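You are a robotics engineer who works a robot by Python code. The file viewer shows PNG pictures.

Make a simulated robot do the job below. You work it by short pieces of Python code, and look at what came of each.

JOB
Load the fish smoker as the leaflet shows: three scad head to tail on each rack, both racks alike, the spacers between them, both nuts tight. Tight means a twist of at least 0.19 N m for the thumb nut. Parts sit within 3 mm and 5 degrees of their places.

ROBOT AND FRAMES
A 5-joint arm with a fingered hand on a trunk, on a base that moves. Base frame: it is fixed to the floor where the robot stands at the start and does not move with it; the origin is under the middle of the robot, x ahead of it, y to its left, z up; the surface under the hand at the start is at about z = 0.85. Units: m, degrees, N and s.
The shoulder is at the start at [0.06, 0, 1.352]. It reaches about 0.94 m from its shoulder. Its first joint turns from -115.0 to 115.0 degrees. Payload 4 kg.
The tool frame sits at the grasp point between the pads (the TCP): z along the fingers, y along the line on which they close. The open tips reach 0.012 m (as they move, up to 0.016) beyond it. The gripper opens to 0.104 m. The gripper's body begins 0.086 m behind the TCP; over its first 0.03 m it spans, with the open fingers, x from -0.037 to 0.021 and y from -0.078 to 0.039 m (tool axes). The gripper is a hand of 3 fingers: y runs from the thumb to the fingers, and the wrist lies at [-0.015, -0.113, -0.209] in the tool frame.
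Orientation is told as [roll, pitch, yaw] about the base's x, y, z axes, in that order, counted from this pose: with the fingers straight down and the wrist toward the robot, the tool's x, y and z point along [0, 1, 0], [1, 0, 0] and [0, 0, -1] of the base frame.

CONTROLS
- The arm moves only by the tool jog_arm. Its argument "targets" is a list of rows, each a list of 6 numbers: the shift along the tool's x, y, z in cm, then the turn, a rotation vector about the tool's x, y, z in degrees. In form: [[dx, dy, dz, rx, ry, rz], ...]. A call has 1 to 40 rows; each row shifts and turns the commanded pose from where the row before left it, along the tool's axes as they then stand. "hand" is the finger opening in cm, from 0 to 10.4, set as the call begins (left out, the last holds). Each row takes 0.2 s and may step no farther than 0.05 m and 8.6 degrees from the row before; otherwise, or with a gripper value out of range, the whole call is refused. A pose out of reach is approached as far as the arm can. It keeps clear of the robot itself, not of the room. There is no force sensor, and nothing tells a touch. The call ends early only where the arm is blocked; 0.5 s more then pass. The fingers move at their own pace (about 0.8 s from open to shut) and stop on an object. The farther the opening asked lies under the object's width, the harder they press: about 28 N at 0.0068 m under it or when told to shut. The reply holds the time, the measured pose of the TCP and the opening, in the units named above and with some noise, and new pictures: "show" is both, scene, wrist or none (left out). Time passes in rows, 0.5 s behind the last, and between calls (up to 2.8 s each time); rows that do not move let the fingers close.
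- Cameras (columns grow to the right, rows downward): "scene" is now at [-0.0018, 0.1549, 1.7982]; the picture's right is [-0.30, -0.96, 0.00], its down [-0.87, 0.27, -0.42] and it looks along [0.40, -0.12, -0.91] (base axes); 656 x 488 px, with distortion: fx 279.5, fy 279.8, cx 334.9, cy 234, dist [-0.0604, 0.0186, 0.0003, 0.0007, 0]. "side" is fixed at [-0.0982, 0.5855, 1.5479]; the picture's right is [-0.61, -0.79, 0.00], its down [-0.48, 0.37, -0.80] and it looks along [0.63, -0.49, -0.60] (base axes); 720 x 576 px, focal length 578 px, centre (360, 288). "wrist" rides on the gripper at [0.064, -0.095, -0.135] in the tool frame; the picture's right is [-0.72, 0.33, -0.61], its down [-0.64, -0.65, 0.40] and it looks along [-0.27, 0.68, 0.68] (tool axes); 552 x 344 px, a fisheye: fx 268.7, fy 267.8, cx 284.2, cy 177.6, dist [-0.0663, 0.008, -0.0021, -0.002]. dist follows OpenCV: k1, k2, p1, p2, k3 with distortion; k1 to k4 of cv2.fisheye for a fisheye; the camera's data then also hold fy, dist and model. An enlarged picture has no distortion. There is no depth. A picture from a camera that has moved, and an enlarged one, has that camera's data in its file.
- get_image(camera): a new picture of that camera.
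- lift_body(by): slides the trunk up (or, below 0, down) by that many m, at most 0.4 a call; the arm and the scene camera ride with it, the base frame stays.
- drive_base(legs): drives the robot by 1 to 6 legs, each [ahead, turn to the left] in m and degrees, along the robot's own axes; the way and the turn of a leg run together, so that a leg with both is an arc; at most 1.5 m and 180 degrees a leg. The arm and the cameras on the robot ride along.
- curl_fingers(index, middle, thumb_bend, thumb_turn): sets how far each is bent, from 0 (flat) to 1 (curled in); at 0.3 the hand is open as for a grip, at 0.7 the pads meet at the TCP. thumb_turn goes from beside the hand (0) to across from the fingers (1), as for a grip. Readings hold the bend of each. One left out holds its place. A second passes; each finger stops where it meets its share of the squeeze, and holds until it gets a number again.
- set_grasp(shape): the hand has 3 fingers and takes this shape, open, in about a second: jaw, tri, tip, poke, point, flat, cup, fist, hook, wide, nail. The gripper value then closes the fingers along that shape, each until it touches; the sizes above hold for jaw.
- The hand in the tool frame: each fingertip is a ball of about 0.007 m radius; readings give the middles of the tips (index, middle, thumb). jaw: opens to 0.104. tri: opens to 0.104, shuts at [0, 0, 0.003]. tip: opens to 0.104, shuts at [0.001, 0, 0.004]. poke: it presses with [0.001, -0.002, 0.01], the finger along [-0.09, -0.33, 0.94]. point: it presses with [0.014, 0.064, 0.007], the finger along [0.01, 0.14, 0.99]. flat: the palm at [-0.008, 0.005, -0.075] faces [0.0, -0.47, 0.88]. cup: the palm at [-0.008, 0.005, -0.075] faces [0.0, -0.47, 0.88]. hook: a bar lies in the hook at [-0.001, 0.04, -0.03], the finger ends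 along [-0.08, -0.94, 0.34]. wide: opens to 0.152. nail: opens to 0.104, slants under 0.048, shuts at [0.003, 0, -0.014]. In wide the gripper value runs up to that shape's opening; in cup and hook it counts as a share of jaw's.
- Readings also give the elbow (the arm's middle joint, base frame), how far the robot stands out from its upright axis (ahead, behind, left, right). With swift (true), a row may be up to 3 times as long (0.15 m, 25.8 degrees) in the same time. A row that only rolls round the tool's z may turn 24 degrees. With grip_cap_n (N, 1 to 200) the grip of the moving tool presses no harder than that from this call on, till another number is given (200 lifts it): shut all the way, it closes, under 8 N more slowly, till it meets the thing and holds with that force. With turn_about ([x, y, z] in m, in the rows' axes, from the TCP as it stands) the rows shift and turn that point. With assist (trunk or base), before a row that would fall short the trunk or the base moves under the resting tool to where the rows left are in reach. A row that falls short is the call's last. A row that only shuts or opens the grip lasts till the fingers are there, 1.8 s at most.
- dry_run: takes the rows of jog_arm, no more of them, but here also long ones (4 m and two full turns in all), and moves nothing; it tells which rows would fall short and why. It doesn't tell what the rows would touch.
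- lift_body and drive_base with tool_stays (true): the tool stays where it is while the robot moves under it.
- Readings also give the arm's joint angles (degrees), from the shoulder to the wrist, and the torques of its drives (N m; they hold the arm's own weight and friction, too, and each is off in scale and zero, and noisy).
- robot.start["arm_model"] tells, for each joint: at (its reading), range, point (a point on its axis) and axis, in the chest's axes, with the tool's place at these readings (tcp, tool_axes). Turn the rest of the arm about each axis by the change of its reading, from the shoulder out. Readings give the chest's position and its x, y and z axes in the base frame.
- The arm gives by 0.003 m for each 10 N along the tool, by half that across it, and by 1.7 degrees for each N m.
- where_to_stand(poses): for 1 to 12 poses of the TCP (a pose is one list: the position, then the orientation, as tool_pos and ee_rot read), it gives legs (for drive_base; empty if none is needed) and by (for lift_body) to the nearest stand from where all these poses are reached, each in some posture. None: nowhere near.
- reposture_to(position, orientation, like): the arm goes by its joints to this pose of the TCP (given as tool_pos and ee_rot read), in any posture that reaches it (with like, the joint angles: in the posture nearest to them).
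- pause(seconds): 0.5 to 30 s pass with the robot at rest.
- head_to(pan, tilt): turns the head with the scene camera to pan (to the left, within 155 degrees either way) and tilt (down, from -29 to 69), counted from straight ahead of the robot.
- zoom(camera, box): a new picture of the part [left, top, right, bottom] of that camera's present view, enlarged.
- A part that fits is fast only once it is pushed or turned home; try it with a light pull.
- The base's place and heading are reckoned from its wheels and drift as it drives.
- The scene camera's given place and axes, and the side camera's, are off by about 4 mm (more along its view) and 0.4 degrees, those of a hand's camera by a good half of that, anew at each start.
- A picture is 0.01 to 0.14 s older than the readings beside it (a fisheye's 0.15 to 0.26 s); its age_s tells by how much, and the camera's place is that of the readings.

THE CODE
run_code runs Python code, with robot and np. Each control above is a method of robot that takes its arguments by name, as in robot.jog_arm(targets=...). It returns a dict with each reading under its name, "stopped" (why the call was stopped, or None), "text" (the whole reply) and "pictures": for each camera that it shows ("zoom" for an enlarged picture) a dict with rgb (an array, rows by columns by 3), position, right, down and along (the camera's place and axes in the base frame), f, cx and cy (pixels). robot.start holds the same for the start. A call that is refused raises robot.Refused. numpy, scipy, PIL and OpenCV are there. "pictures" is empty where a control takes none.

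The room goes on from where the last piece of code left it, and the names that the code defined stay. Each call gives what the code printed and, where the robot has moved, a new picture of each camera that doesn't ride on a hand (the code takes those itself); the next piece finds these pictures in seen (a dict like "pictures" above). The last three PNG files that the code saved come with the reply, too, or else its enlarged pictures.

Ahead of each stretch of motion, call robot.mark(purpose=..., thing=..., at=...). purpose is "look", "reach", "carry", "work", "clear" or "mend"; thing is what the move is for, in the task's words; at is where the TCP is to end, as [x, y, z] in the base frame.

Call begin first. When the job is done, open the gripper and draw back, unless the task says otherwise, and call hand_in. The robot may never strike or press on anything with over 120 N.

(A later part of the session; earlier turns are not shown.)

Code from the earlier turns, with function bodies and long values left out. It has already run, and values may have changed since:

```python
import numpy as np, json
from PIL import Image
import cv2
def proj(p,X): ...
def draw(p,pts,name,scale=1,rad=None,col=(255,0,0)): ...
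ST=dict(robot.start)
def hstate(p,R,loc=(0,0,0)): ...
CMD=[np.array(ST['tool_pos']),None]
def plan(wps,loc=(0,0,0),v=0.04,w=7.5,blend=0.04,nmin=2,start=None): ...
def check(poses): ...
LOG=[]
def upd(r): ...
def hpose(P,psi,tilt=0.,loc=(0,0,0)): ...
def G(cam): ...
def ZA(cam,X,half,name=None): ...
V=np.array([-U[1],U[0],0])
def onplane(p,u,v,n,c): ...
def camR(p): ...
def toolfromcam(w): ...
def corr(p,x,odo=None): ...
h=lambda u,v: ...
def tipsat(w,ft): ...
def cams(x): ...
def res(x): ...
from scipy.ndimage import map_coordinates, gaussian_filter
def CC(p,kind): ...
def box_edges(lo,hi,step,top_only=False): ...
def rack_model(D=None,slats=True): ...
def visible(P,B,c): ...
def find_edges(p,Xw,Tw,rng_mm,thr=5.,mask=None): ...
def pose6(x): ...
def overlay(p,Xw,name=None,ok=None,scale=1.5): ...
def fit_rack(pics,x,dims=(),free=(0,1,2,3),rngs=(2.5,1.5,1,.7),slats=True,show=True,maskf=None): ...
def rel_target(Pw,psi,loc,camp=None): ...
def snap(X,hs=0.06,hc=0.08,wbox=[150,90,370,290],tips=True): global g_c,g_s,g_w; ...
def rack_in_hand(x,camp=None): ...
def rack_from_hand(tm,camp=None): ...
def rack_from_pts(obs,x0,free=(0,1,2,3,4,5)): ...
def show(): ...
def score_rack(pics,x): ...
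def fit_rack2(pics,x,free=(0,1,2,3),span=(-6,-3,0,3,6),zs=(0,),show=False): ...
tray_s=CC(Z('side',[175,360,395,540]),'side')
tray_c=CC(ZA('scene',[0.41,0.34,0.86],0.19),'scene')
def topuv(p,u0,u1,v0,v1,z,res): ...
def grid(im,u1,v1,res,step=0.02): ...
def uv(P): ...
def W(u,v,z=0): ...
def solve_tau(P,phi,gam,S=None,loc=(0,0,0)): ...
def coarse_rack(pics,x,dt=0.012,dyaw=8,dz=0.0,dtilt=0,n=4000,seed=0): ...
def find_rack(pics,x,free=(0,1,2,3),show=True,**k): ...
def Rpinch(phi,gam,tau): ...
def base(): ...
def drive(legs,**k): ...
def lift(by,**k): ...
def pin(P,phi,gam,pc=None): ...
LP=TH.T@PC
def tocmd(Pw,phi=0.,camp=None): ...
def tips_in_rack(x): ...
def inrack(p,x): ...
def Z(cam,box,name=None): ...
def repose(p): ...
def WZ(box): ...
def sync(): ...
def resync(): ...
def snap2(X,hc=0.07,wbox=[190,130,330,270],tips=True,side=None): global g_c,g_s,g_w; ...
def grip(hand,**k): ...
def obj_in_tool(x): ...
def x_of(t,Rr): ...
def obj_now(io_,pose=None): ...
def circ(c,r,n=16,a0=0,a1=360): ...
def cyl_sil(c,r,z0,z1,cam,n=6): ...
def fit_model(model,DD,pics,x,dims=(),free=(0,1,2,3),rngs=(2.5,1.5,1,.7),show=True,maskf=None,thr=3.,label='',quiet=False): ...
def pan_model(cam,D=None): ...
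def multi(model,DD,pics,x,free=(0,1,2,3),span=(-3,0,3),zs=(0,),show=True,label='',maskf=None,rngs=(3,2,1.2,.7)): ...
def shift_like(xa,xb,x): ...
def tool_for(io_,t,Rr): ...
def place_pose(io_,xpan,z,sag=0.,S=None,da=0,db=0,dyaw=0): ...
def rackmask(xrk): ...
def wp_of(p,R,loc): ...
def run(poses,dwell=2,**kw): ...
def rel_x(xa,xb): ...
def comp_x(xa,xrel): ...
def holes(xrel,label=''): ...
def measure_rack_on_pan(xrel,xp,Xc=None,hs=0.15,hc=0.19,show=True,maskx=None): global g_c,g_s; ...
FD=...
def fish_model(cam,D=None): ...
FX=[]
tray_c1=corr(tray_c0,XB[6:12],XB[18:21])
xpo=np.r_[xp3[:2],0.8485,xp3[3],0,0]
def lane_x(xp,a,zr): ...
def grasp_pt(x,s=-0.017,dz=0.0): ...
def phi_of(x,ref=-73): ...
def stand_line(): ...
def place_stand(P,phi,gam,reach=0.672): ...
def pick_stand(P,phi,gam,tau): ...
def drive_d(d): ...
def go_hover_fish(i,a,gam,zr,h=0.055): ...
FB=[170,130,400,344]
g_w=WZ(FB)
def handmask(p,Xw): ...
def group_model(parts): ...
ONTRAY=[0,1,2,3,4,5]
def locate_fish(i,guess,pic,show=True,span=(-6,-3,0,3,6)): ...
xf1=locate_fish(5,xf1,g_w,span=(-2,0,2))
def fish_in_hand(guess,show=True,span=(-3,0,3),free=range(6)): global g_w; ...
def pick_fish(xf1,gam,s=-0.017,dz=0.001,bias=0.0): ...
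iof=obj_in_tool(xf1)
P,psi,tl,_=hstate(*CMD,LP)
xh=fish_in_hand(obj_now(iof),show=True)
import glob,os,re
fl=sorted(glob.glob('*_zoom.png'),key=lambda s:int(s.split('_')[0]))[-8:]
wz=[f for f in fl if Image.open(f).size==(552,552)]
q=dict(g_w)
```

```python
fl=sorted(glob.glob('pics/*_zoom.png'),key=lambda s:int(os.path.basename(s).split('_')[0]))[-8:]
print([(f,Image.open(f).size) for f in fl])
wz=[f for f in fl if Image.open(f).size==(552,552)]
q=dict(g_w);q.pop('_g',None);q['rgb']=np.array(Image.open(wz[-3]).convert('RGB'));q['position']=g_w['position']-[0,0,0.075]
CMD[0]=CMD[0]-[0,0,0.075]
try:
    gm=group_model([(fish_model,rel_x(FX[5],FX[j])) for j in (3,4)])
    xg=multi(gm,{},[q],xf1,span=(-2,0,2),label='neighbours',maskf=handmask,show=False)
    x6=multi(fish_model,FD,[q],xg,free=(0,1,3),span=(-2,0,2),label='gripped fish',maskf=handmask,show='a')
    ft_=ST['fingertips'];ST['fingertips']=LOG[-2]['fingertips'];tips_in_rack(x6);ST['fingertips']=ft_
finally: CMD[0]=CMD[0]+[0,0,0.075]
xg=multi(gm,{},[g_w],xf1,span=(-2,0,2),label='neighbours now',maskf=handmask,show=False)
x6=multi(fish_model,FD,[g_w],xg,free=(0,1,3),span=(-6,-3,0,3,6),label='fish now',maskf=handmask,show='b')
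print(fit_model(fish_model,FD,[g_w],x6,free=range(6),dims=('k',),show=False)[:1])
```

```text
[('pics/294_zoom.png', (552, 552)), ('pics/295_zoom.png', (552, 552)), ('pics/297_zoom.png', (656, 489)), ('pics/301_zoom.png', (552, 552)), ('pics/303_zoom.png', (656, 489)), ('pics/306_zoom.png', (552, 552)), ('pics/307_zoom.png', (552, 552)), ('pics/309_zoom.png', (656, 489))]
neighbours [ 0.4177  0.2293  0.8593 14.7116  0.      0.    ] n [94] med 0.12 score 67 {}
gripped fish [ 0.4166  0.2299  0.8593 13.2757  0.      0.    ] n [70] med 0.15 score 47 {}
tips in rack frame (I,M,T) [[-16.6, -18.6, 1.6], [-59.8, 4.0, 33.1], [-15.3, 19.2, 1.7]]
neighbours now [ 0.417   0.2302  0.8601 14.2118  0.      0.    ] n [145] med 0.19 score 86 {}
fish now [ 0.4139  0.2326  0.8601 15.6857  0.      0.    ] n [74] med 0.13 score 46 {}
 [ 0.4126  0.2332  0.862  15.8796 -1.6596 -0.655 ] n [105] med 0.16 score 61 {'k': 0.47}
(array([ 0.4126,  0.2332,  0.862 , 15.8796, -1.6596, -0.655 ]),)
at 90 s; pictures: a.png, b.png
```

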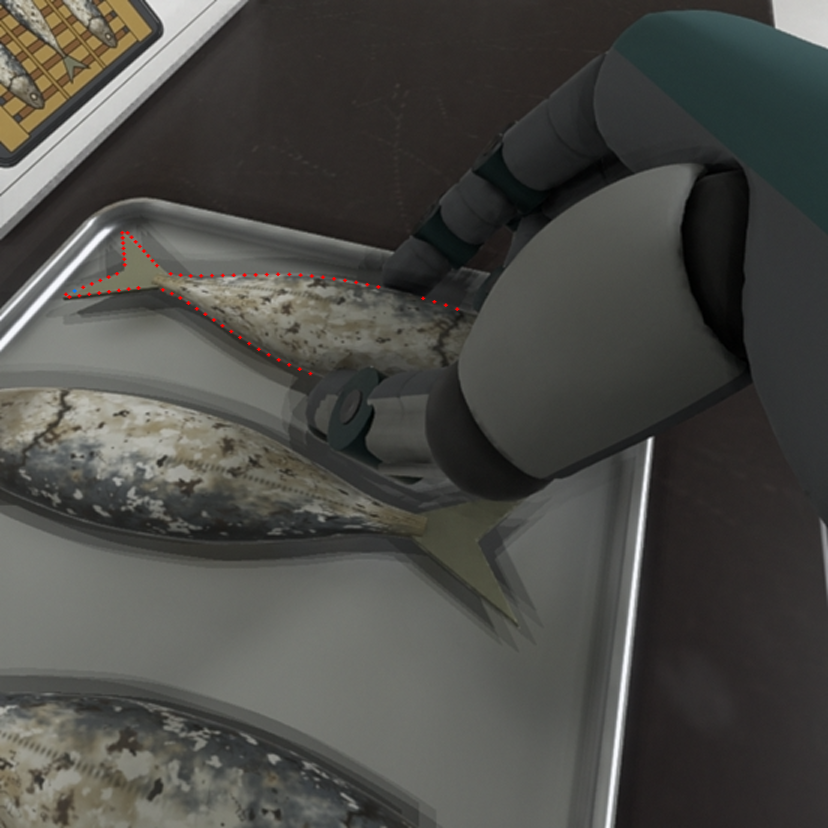

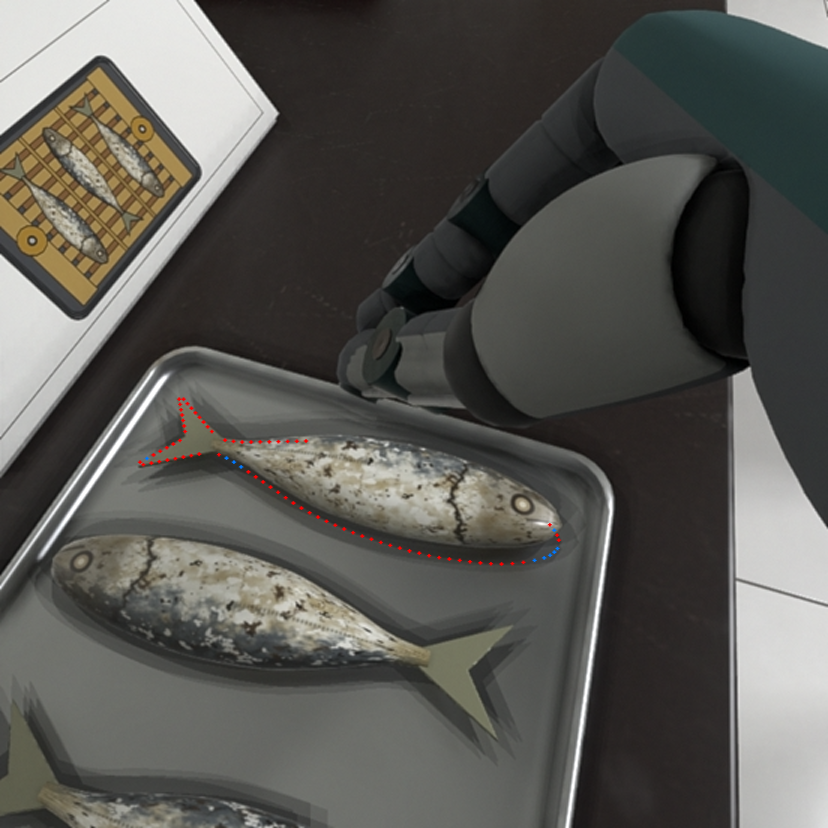

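```python
robot.mark(purpose='mend',thing='first scad',at=[0.398,0.225,0.862])
r=robot.set_grasp(shape='nail');upd(r)
r=grip(3.6,grip_cap_n=8);r=robot.pause(seconds=0.5);upd(r);print(r['width'],r['bend'],np.round(1000*np.array(r['fingertips']),1).tolist())
snap2(CMD[0],hc=0.04,wbox=[215,165,335,285])
# thickness from texture agreement of two views
for j in(3,4):
    t,R=pose6(FX[j]);out=[]
    for s0 in(-40,-18,0):
        best=[]
        for hz in np.arange(2,13,.5):
            g=np.array([[s,y,hz] for s in np.arange(s0-8,s0+8,.4) for y in np.arange(-3,3.1,.4)])/1000@R.T+t
            v=[map_coordinates(p['rgb'][...,1].astype(float),proj(p,g)[:,::-1].T,order=1) for p in(tray_s,tray_c)]
            best.append((np.corrcoef(*v)[0,1],hz))
        out.append(max(best))
    print(j,np.round(out,2).tolist())
```

```text
t 93.5 width 0.0355 tips [[2.2, 23.9, -13.2], [-10.0, -3.9, -48.2], [0.7, -25.6, -15.5]] pos [0.3989, 0.2237, 0.9405] [  0.72 -15.6   -6.37  -1.08  -0.1 ]
0.0364 [0.67, 0.93, 0.46, 1.0] [[1.8, 25.0, -13.6], [-9.2, -4.5, -47.1], [0.7, -25.6, -15.5]]
3 [[0.91, 8.0], [0.92, 8.0], [0.91, 8.0]]
4 [[0.84, 7.5], [0.88, 8.0], [0.88, 7.5]]
at 94 s; pictures: scene, side, b.png, c.png
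```

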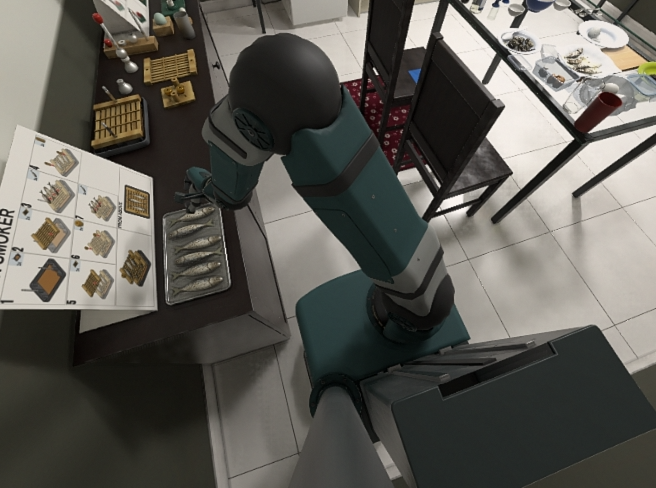

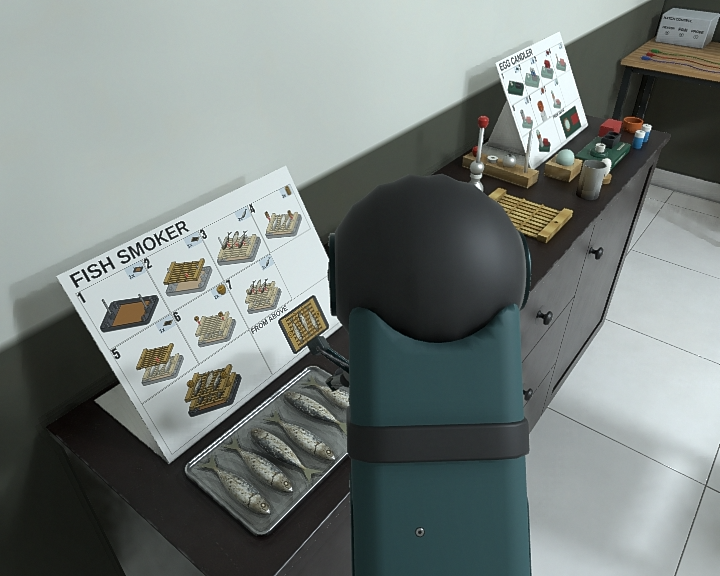

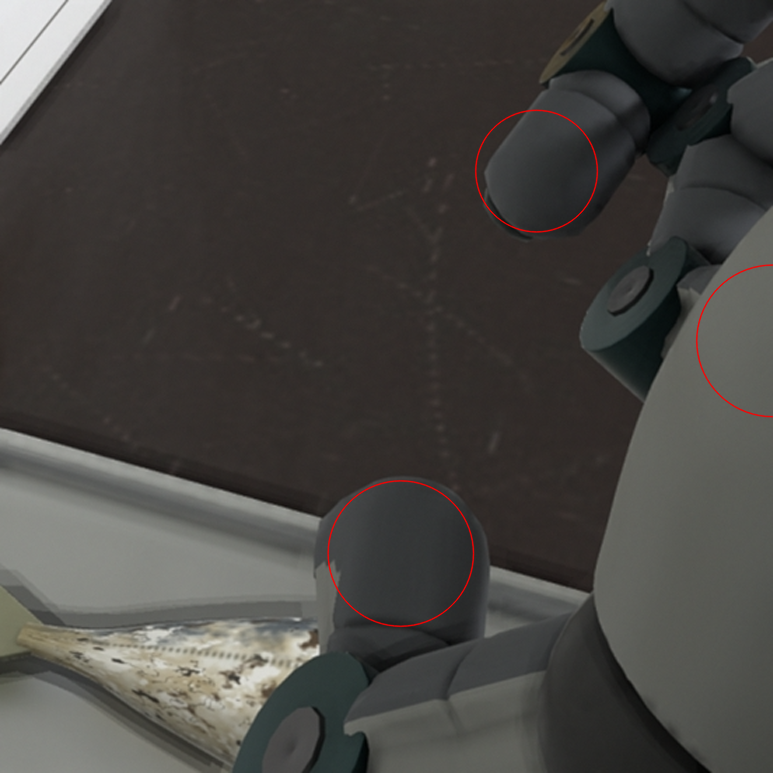

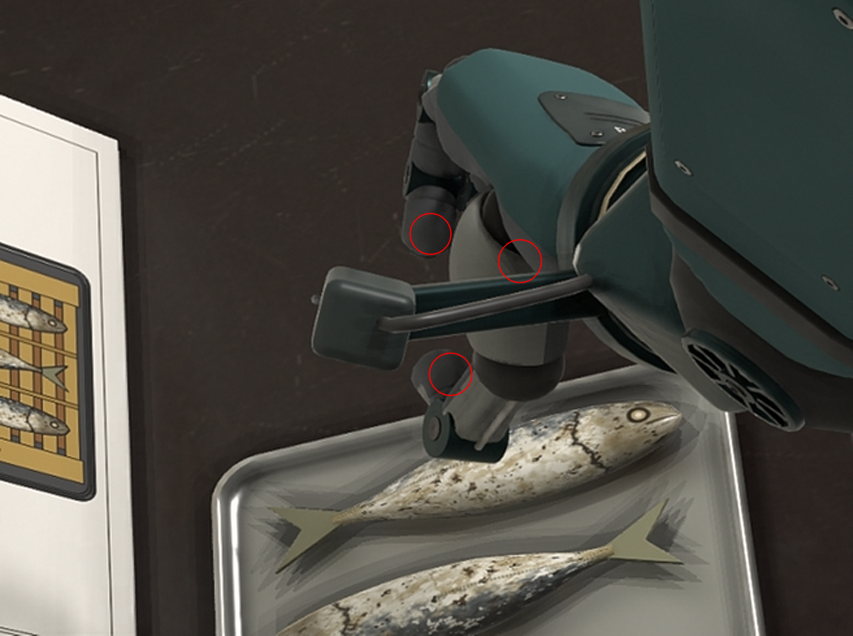

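```python
FD['k']=0.6
def intool(pic,u,v,x): 
    return 1000*CMD[1].T@(onplane(pic,u,v,CMD[1][:,0],CMD[1][:,0]@CMD[0]+x)-CMD[0])
print('middle DIP',intool(g_w,630/1.4,290/1.4,-0.001),'middle PIP',intool(g_w,705/1.4,105/1.4,-0.001),'index DIP',intool(g_w,575/1.4,40/1.4,0.011),'thumb IP',intool(g_w,293/1.4,745/1.4,0.010))
print('thumb tip',intool(g_w,402/1.4,562/1.4,0.0007),'index tip',intool(g_w,548/1.4,178/1.4,0.0018))
# tray floor and rim height from two views
def topz(p,z): return topuv(p,0.40,0.56,0.075,0.125,z,0.0002)
ims=[]
for z in(0.857,0.860,0.863):
    ims+= [topz(tray_s,z),topz(tray_c,z)]
Image.fromarray(np.hstack(ims)).save('a.png')
q=ZA('scene',W(0.45,0.105,0.86),0.04,'b.png')
q=Z('wrist',[240,200,390,330],'c.png')
```

```text
middle DIP [ -1.      -0.2191 -35.4314] middle PIP [ -1.      24.5492 -37.9545] index DIP [ 11.      29.5064 -28.1893] thumb IP [ 10.     -51.0754 -28.5161]
thumb tip [  0.7    -26.7974 -16.4878] index tip [  1.8     21.9837 -17.0253]
at 94 s; pictures: a.png, b.png, c.png
```

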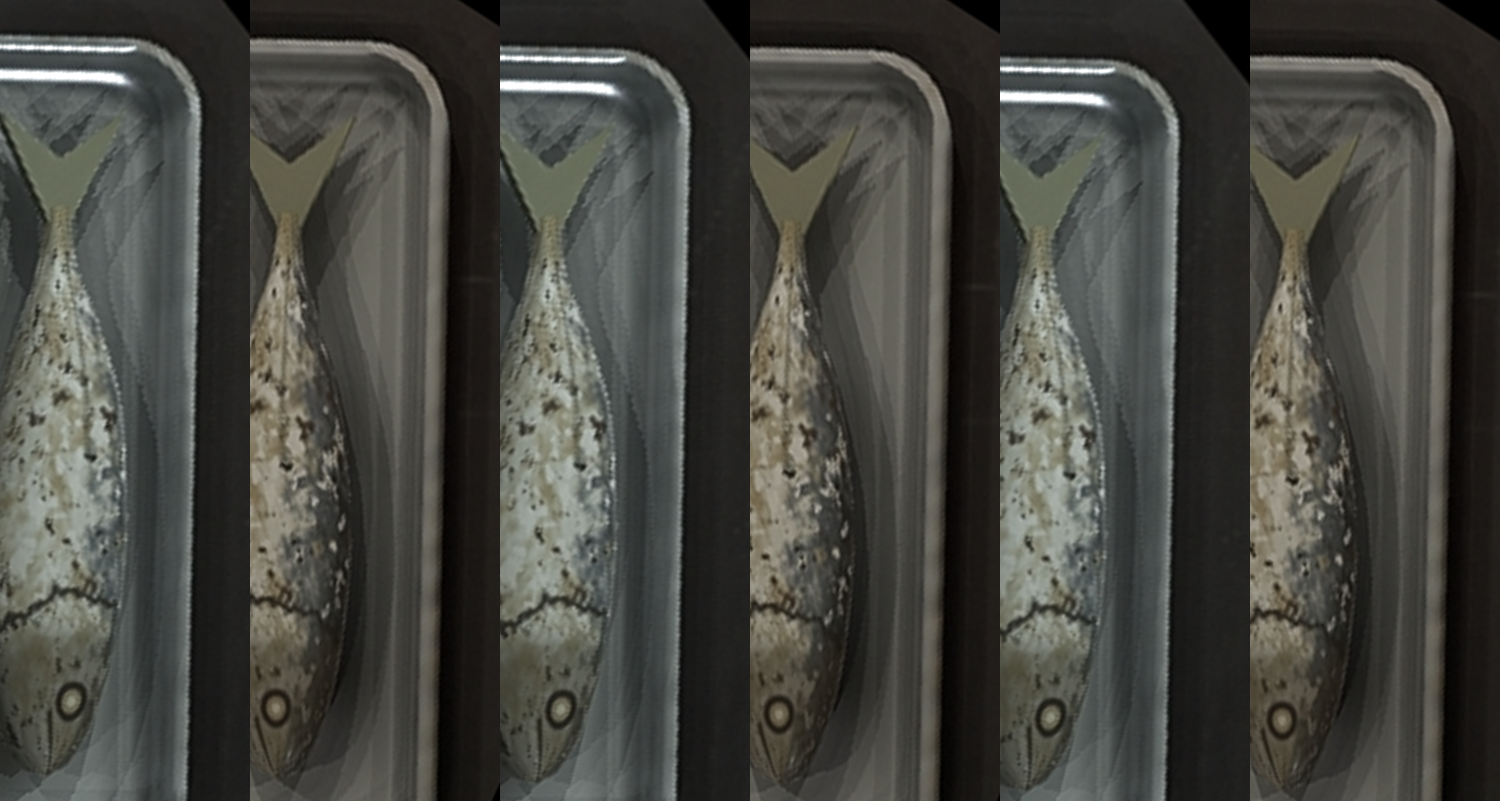

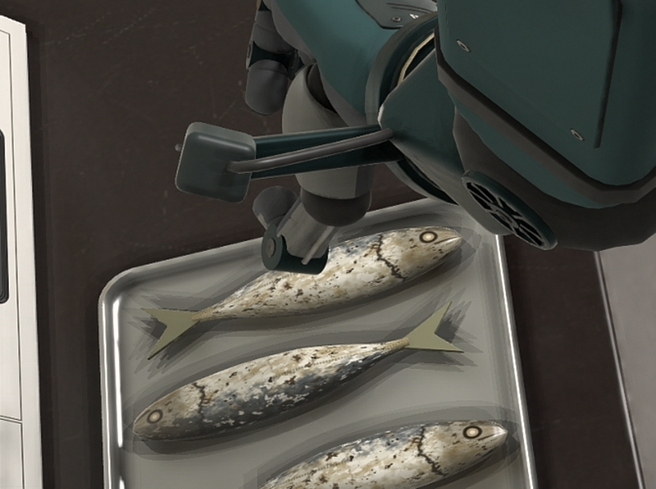

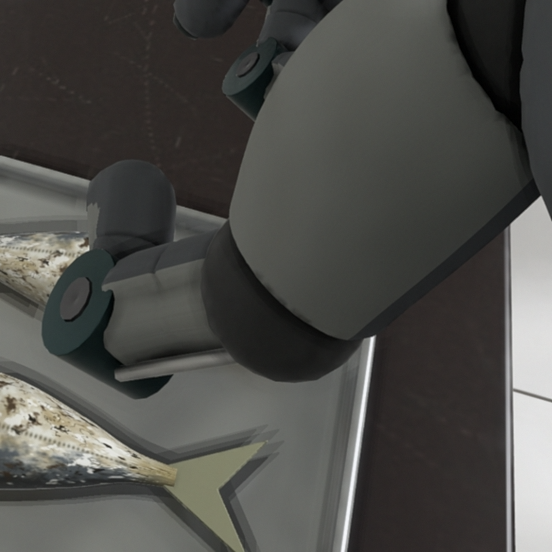

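```python
r=robot.set_grasp(shape='tip');upd(r)
def score_model(model,DD,pics,x,maskf=None):
    t,R=pose6(x);s=0
    for p in pics:
        cam=R.T@(p['position']-t);P,T,B=model(cam,DD);m=visible(P,B,cam) if len(B) else np.ones(len(P),bool)
        Xw=P@R.T+t
        if maskf: m&=maskf(p,Xw)
        ok,q,n,sc=find_edges(p,Xw,T@R.T,.7,3.,mask=m);e=np.abs(((proj(p,Xw)-q)*n).sum(1))/sc
        a=np.stack([map_coordinates(p['_g'][...,c],(q+1.5*n)[:,::-1].T,order=1)-map_coordinates(p['_g'][...,c],(q-1.5*n)[:,::-1].T,order=1) for c in range(3)],1)
        w=np.sqrt(np.linalg.norm(a,axis=1)+3*np.abs(a[:,0]-a[:,2]))
        s+=(w*np.exp(-(e/.45)**2))[ok].sum()
    return s
def multi(model,DD,pics,x,free=(0,1,2,3),span=(-3,0,3),zs=(0,),yaws=(0,),show=True,label='',maskf=None,rngs=(3,2,1.2,.7)):
    best=None
    for dx in span:
      for dy in span:
        for dz in zs:
         for dw in yaws:
          try: o=fit_model(model,DD,pics,np.array(x,float)+np.r_[dx/1e3,dy/1e3,dz/1e3,dw,0,0],free=free,show=False,quiet=True,maskf=maskf,rngs=rngs)[0]
          except Exception as e: continue
          s=score_model(model,DD,pics,o,maskf)
          if best is None or s>best[0]: best=(s,o)
    return fit_model(model,DD,pics,best[1],free=free,show=show,rngs=(1,.7),label=label+' %.0f'%best[0],maskf=maskf)[0]
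for i in range(6):
    FX[i]=multi(fish_model,FD,[tray_s,tray_c,tray_c1],FX[i],show=False,span=(-1.5,1.5),label='fish%d'%(i+1),rngs=(1.5,1,.7))
gm=group_model([(fish_model,rel_x(FX[5],FX[j])) for j in (3,4)])
xg=multi(gm,{},[q:=WZ(FB)],xf1,span=(-2,0,2),label='neighbours',show=False)
x6=multi(fish_model,FD,[q],xg,free=(0,1,3),span=(-3,0,3),label='fish 6',show='a')
print(ST['width'],ST['fingertips'])
```

```text
fish1 1412 [ 0.3759  0.4361  0.8613 13.1513  0.      0.    ] n [106, 108, 108] med 0.33 score 137 {}
fish2 1587 [ 0.3852  0.3947  0.862  13.4165  0.      0.    ] n [105, 109, 107] med 0.27 score 151 {}
fish3 1792 [  0.3838   0.3576   0.8614 193.2499   0.       0.    ] n [110, 106, 108] med 0.22 score 178 {}
fish4 1458 [ 0.3924  0.3201  0.862  14.2176  0.      0.    ] n [107, 109, 109] med 0.28 score 146 {}
fish5 1682 [  0.418    0.2751   0.8616 198.0425   0.       0.    ] n [110, 108, 110] med 0.24 score 168 {}
fish6 1434 [ 0.4236  0.2306  0.8623 13.4807  0.      0.    ] n [105, 107, 109] med 0.28 score 144 {}
neighbours 761 [ 0.4165  0.2299  0.8611 14.2427  0.      0.    ] n [137] med 0.19 score 79 {}
fish 6 313 [ 0.413   0.2331  0.8611 15.2402  0.      0.    ] n [77] med 0.34 score 33 {}
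0.0933 [[-0.0005, 0.0566, 0.0025], [-0.0092, -0.0045, -0.0471], [-0.0001, -0.0581, 0.0017]]
at 97 s; pictures: scene, side, a.png
```

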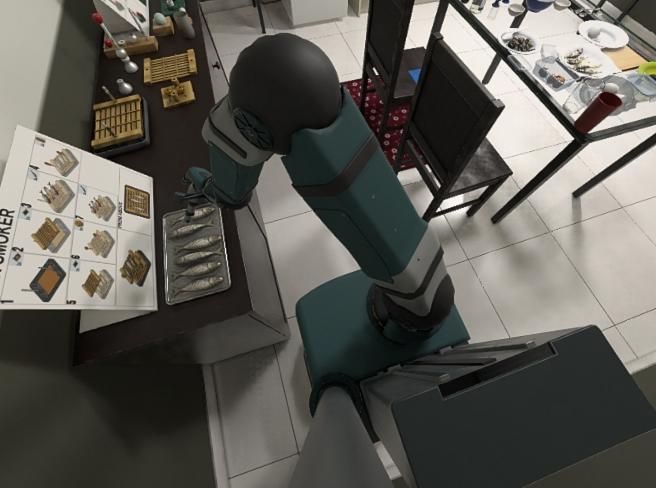

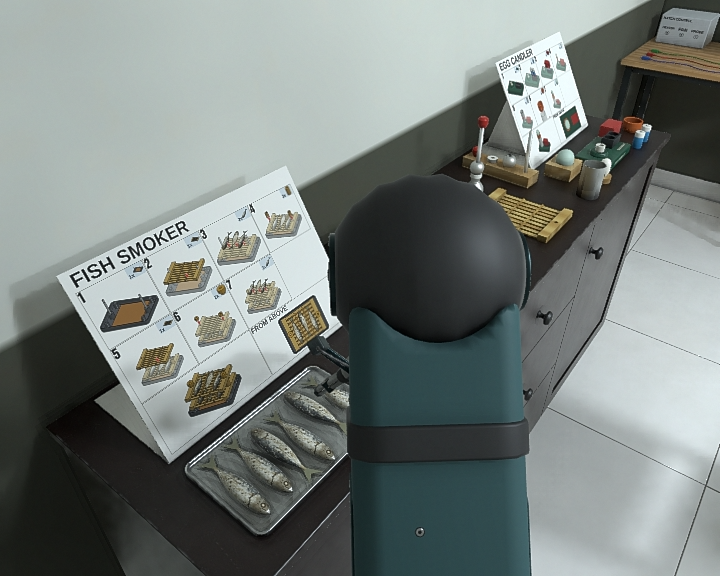

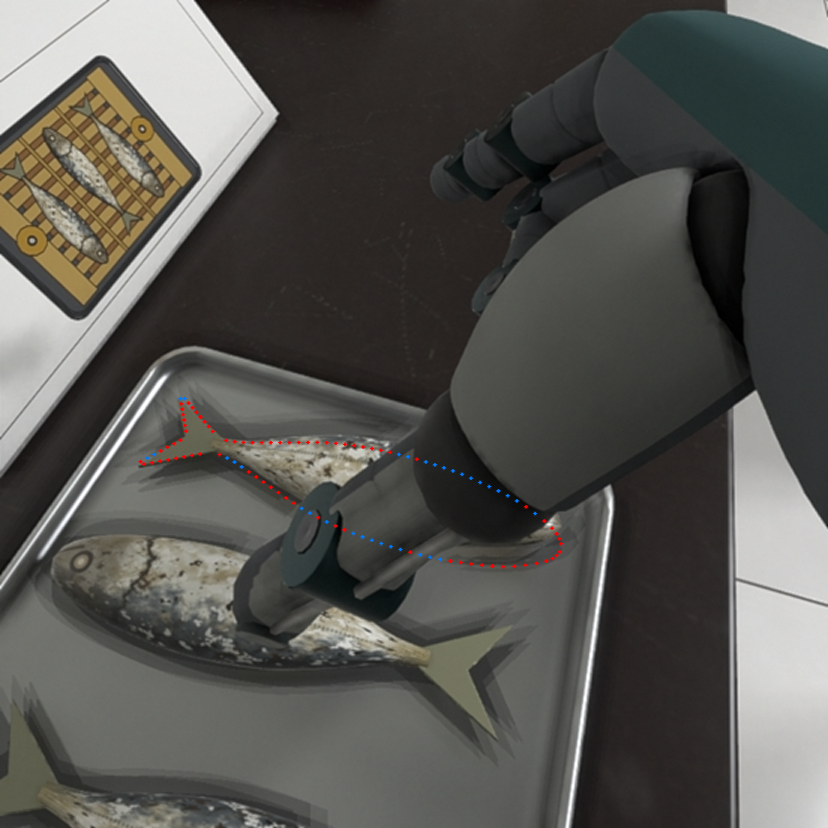

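```python
import inspect
g_w=WZ([100,60,460,344]);g_c=CC(ZA('scene',[0.415,0.23,0.861],0.12),'scene');g_s=CC(ZA('side',[0.415,0.23,0.861],0.13),'side')
for q,n in((g_w,'b'),(g_c,'c'),(g_s,'a')):
    Image.fromarray(cv2.resize(q['rgb'],None,fx=1.5,fy=1.5,interpolation=cv2.INTER_CUBIC)).save(n+'.png')
```

```text
at 99 s; pictures: b.png, c.png, a.png
```

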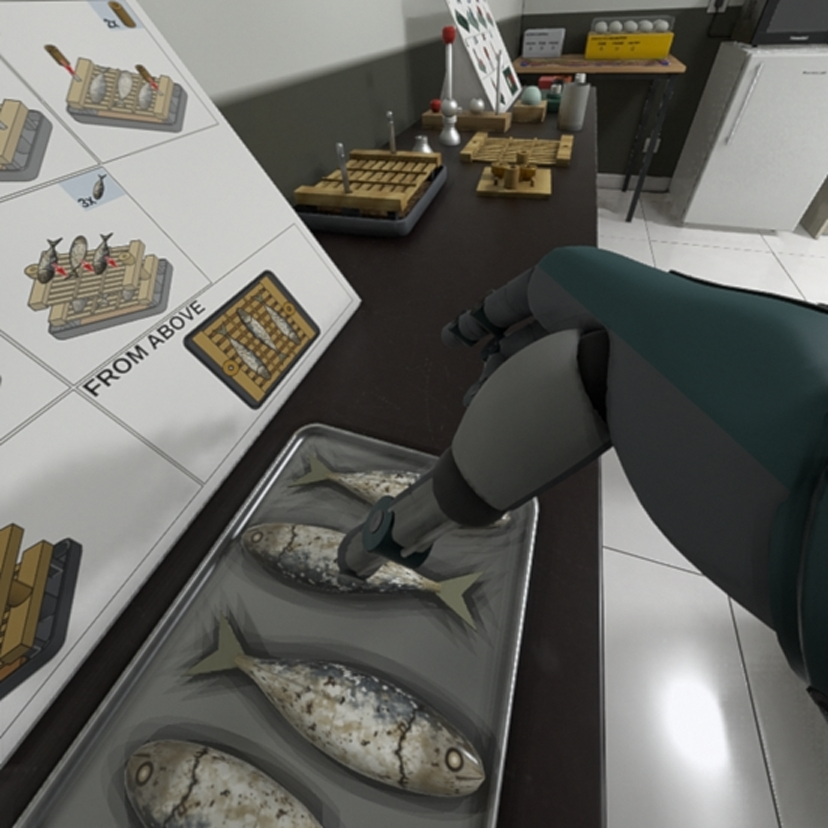

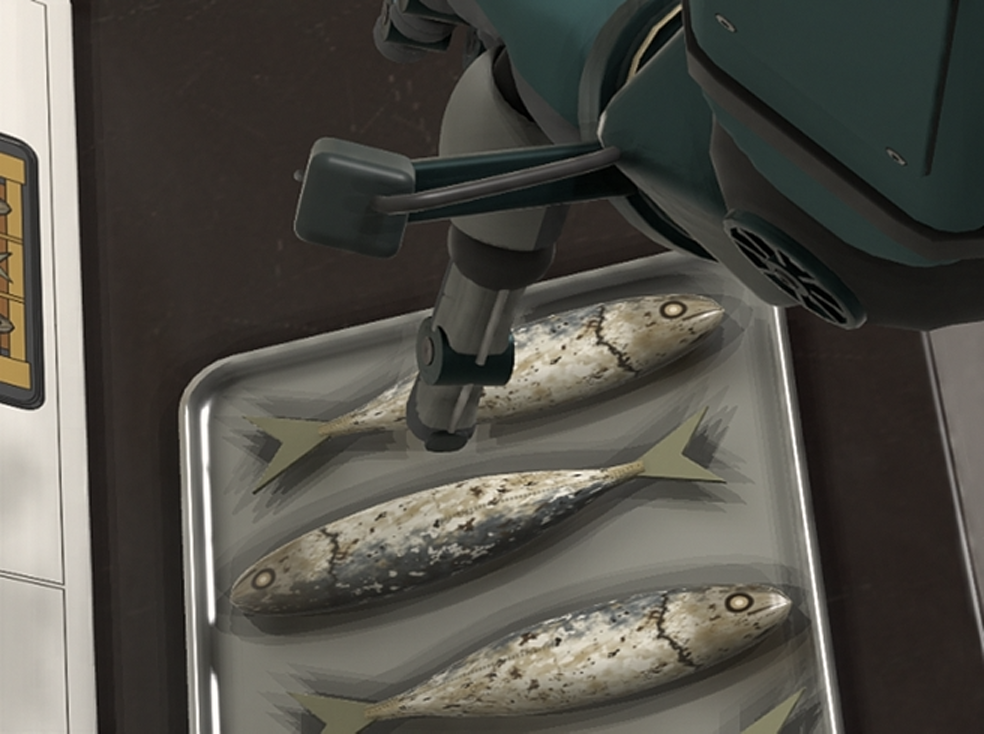

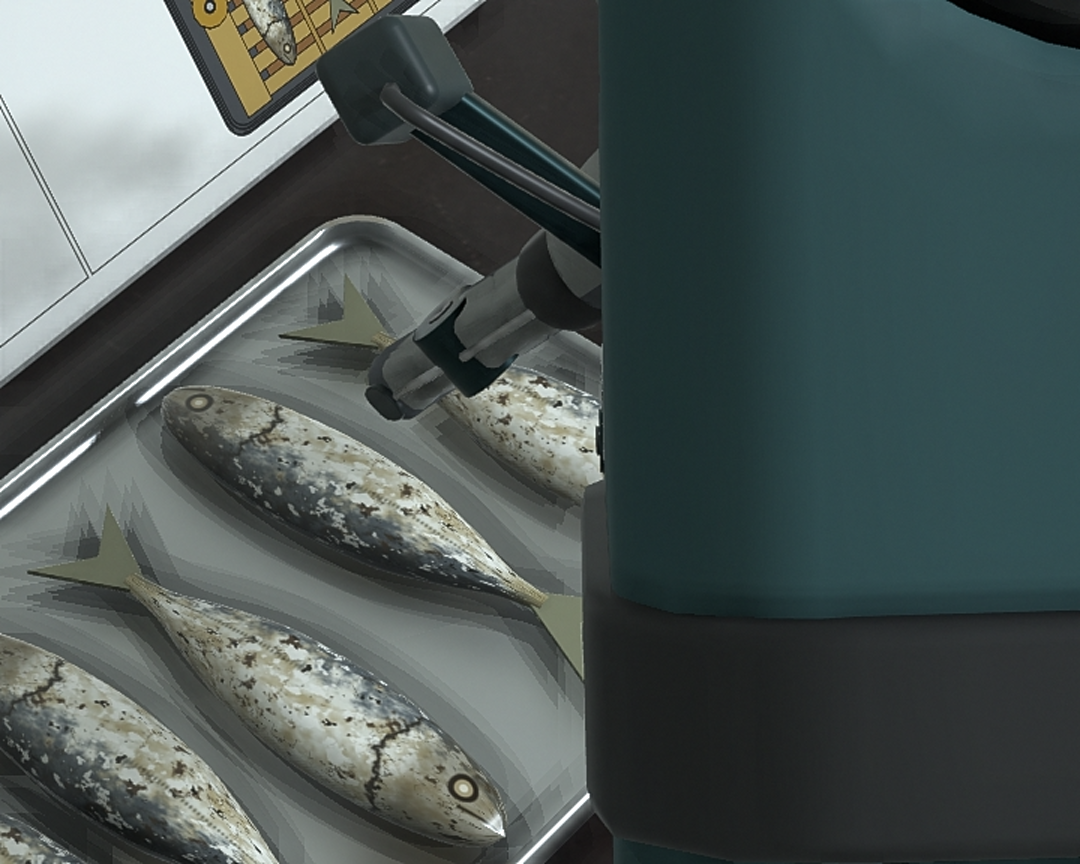

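```python
print(ONTRAY)
def lane_x(xp,a,zr):
    t,R=pose6(xp);return np.r_[t+R@np.array([a/1000,0,zr+0.006+0.008]),xp[3]-90+(180 if a==0 else 0),0,0]
x5g=comp_x(xg,rel_x(FX[5],FX[4]));print('guess5',x5g)
g_w=WZ([100,170,360,344])
x5=locate_fish(4,x5g,g_w,span=(-2,0,2))
for gam in (0,2):
    Pg=grasp_pt(x5,-0.016);wp,tau,inf=pin(Pg,phi_of(x5),gam);print('pick',gam,uv(Pg),tau,inf)
    xl=lane_x(xpo,0,0.029);print('place',place_stand(grasp_pt(xl,-0.016),phi_of(xl),gam),phi_of(xl),phi_of(x5))
```

```text
[0, 1, 2, 3, 4, 5]
guess5 [   0.4104    0.2743    0.8603 -161.1955    0.        0.    ]
tray group 1422 [   0.4101    0.2744    0.8608 -161.3364    0.        0.    ] n [303] med 0.26 score 146 {}
pick 0 [0.4817 0.1642] 43.49433564687134 {'az': np.float64(-28.92707166753038), 'roll': np.float64(-57.6135294745712), 'lat': np.float64(-1.9123652843551938e-14), 'reach': np.float64(0.4101331101540568)}
place (0.28617873433044916, 47.21828541339963) -72.7636587989042 -71.33637362929682
pick 2 [0.4817 0.1642] 41.60903884573032 {'az': np.float64(-28.926404071752376), 'roll': np.float64(-57.55969555007119), 'lat': np.float64(-1.7843557456747866e-13), 'reach': np.float64(0.4149090765953821)}
place (0.2931047811218985, 45.902322548002275) -72.7636587989042 -71.33637362929682
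at 101 s; pictures: a.png
```

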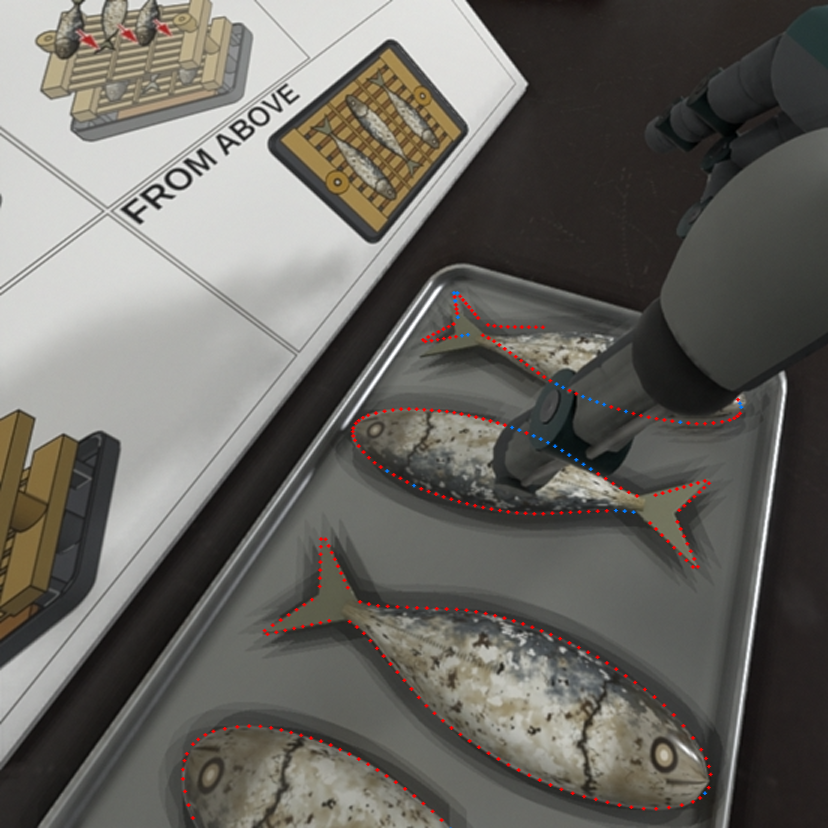

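```python
Pg=grasp_pt(x5,-0.015);ph=phi_of(x5)
wp1,tau,inf=pin(Pg+[0,0,0.018],ph,1);wp0,_,_=pin(Pg+[0,0,0.05],ph,1)
ps=plan([wp0,wp1],loc=LP,v=0.025,blend=0.025);check(ps)
robot.mark(purpose='reach',thing='scad',at=list(map(float,hpose(*pin(Pg,ph,1)[0],LP)[0])))
r=run(ps,hand=4.0);show();print(ST['width'],np.array(ST['fingertips'])*1000)
tw=CMD[0]+np.array(ST['fingertips'])@CMD[1].T;t,R=pose6(x5);print('tips in fish',np.round(1000*(tw-t)@R,1))
snap2(Pg,0.07,[190,130,360,290],side=0.07)
```

```text
n 6 reach 0.399..0.408 roll [-56. -57.] az [-34. -29.]
t 103.2 stopped None pos [0.4239 0.2783 0.8815] err mm [ 1.8 -0.1  0.1] deg [ 0.18 -0.22 -0.07] q [-46.5  39.2 120.7 -33.2  57.8] chest [-0.1227, 0.5867, 1.1083]
103.2 [0.4239, 0.2783, 0.8815] [0.54, 0.93, 0.55, 1.0] [[-0.4, 19.1, 19.7], [-9.2, 24.8, -40.3], [-0.2, -24.6, -14.4]] [  0.82 -17.16  -5.56  -1.05  -0.08]
0.0386 [[ -0.4  27.1   4.2]
 [ -9.2  -4.5 -47.1]
 [ -0.2 -28.3   3.3]]
tips in fish [[-15.2  27.1  16.7]
 [ 25.9  -4.   49.2]
 [-14.7 -28.3  18.5]]
at 103 s; pictures: scene, side, b.png, c.png, a.png
```

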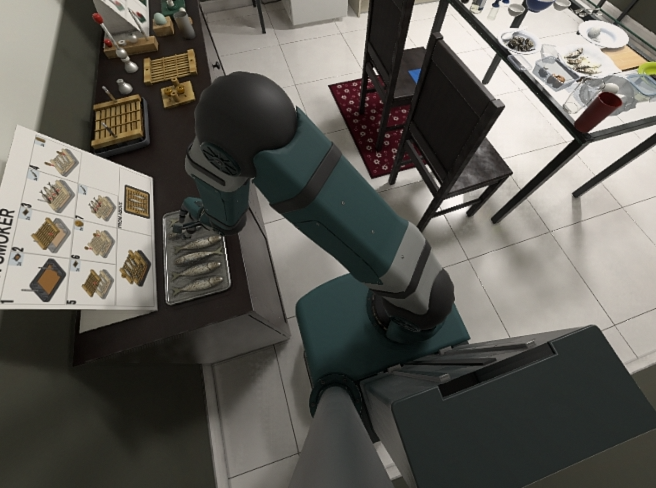

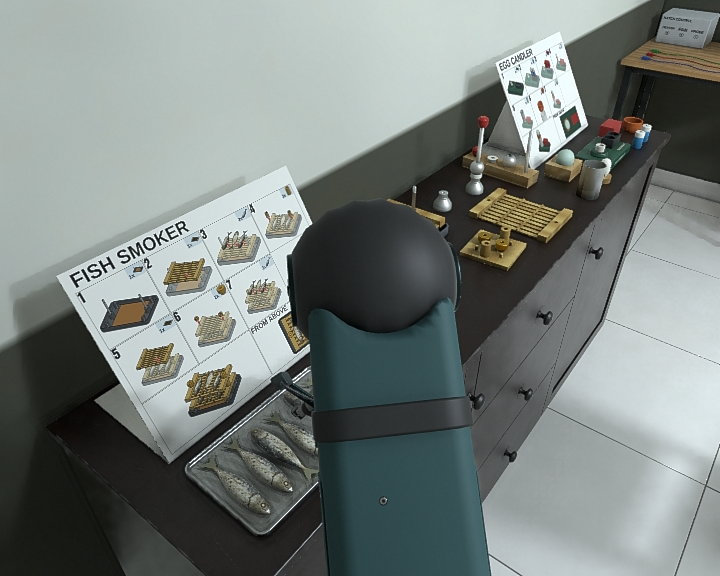

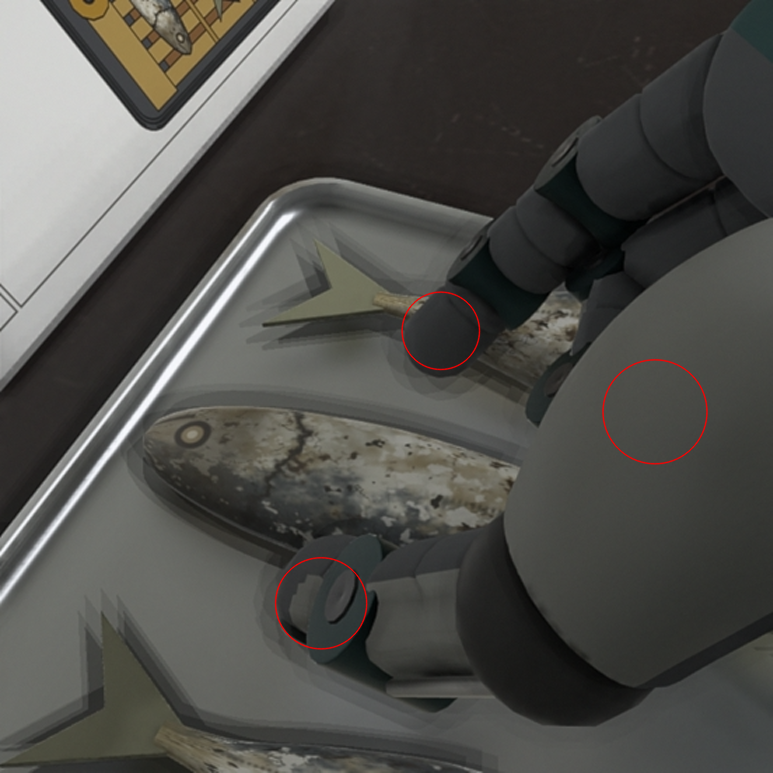

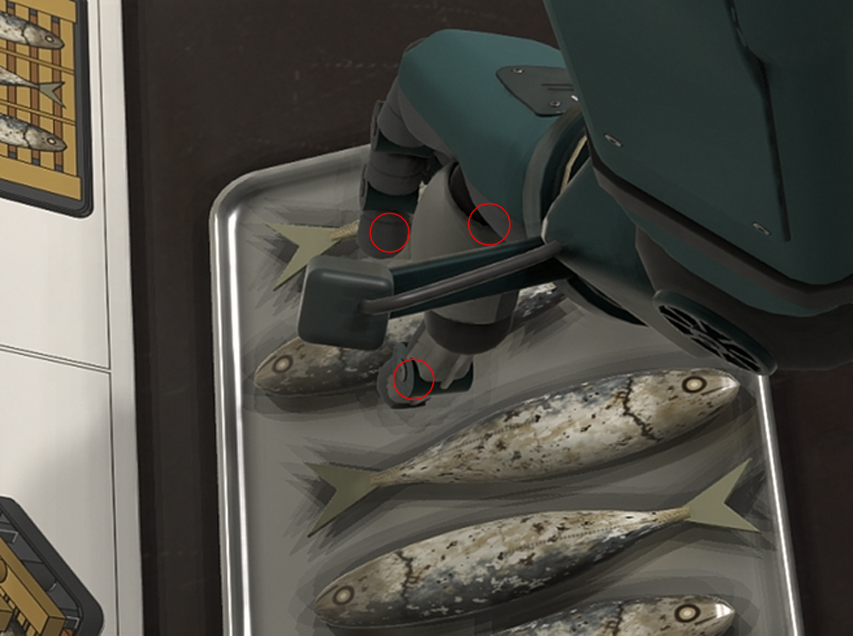

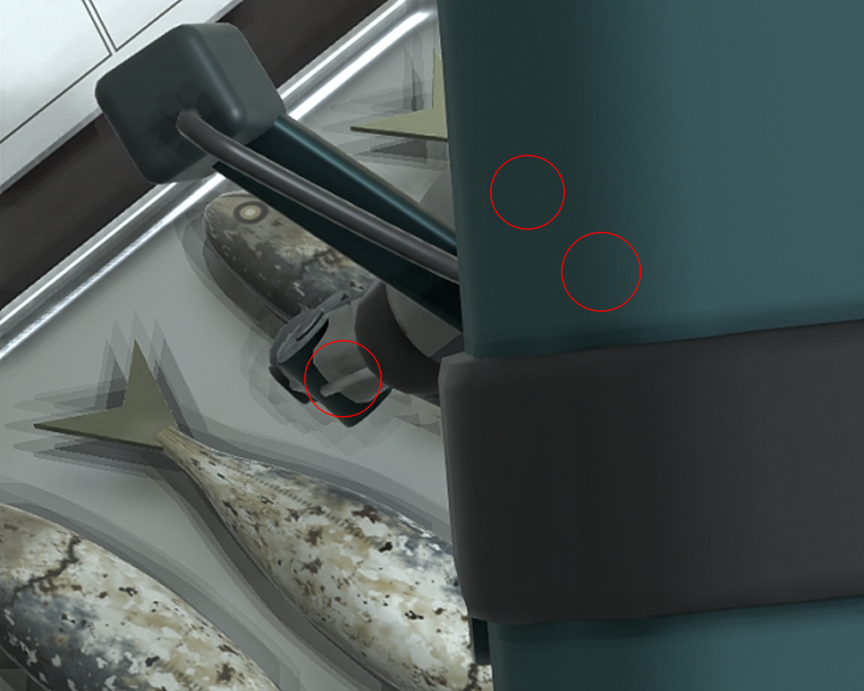

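```python
wp,tau,inf=pin(Pg+0.0012*V+[0,0,-0.0012],ph,1)
ps=plan([wp],loc=LP,v=0.008,blend=0.0,nmin=3)
r=run(ps,hand=3.5);show();print(ST['width'],np.array(ST['fingertips'])*1000)
tw=CMD[0]+np.array(ST['fingertips'])@CMD[1].T;t,R=pose6(x5);print('tips in fish',np.round(1000*(tw-t)@R,1))
snap2(Pg,0.07,[210,150,340,280])
```

```text
t 105.1 stopped None pos [0.4231 0.2803 0.8661] err mm [1.3 0.7 3.9] deg [-0.05 -0.47 -0.07] q [-46.5  41.9 120.  -35.6  57.8] chest [-0.1232, 0.5869, 1.1084]
105.1 [0.4231, 0.2803, 0.8661] [0.57, 0.93, 0.58, 1.0] [[-0.6, 16.5, 17.6], [-9.2, 24.8, -40.3], [0.5, -21.6, -12.6]] [  0.44 -12.84  -2.88   0.62  -0.27]
0.0332 [[ -0.6  23.8   4.1]
 [ -9.2  -4.5 -47.1]
 [  0.5 -24.8   2.9]]
tips in fish [[-15.1  22.6  -2.5]
 [ 25.9  -5.2  29.9]
 [-15.  -26.    0. ]]
at 105 s; pictures: scene, side, b.png, c.png
```

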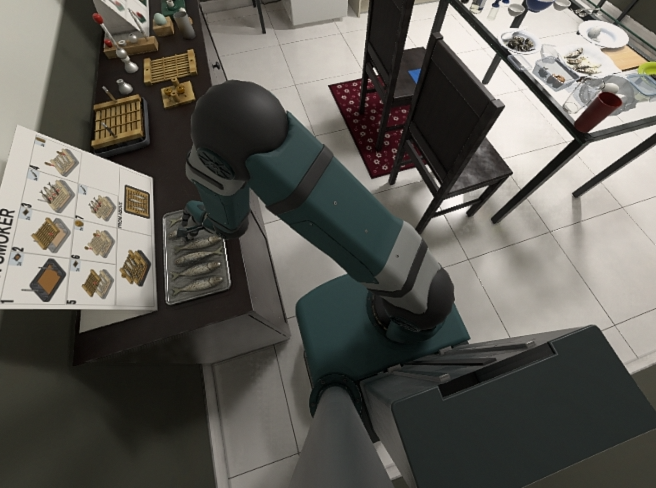

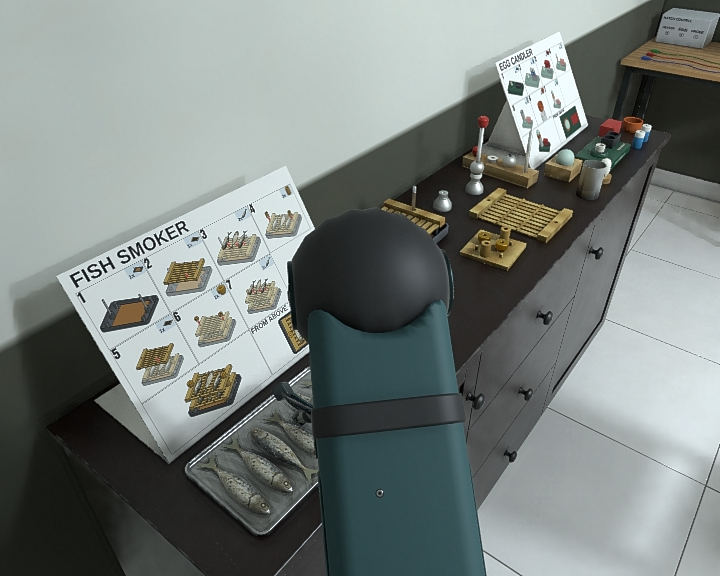

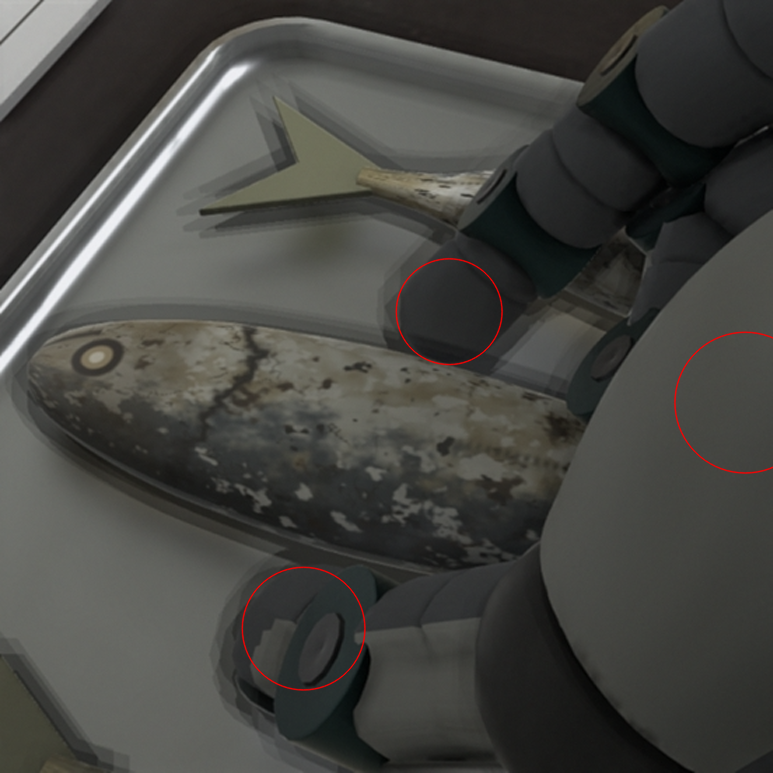

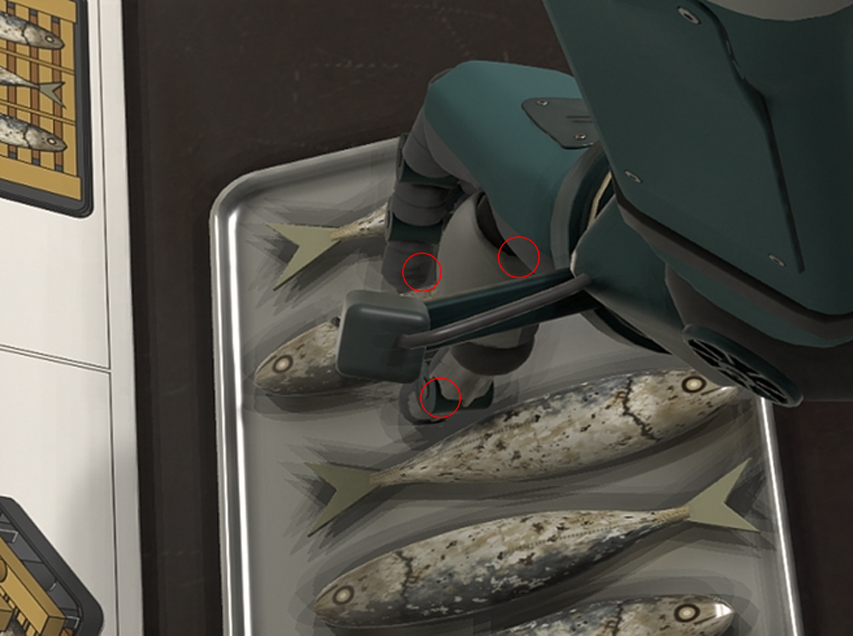

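```python
g_w=WZ([170,130,400,344]);xx=multi(fish_model,FD,[g_w],x5,free=(0,1,2,3),span=(-2,0,2),zs=(-3,0),label='fish5',maskf=handmask,show=True)
t,R=pose6(xx);print('tips in fish',np.round(1000*(tw-t)@R,1))
g2=WZ([225,215,305,285]);draw(g2,tw,'b.png',1.3,.007)
g3=WZ([255,165,335,235]);draw(g3,tw,'c.png',1.3,.007)
```

```text
fish5 299 [   0.4103    0.2751    0.8594 -160.3336    0.        0.    ] n [48] med 0.13 score 31 {}
tips in fish [[-14.2  23.4  -1. ]
 [ 26.2  -5.1  31.4]
 [-15.1 -25.2   1.5]]
at 105 s; pictures: a.png, b.png, c.png
```

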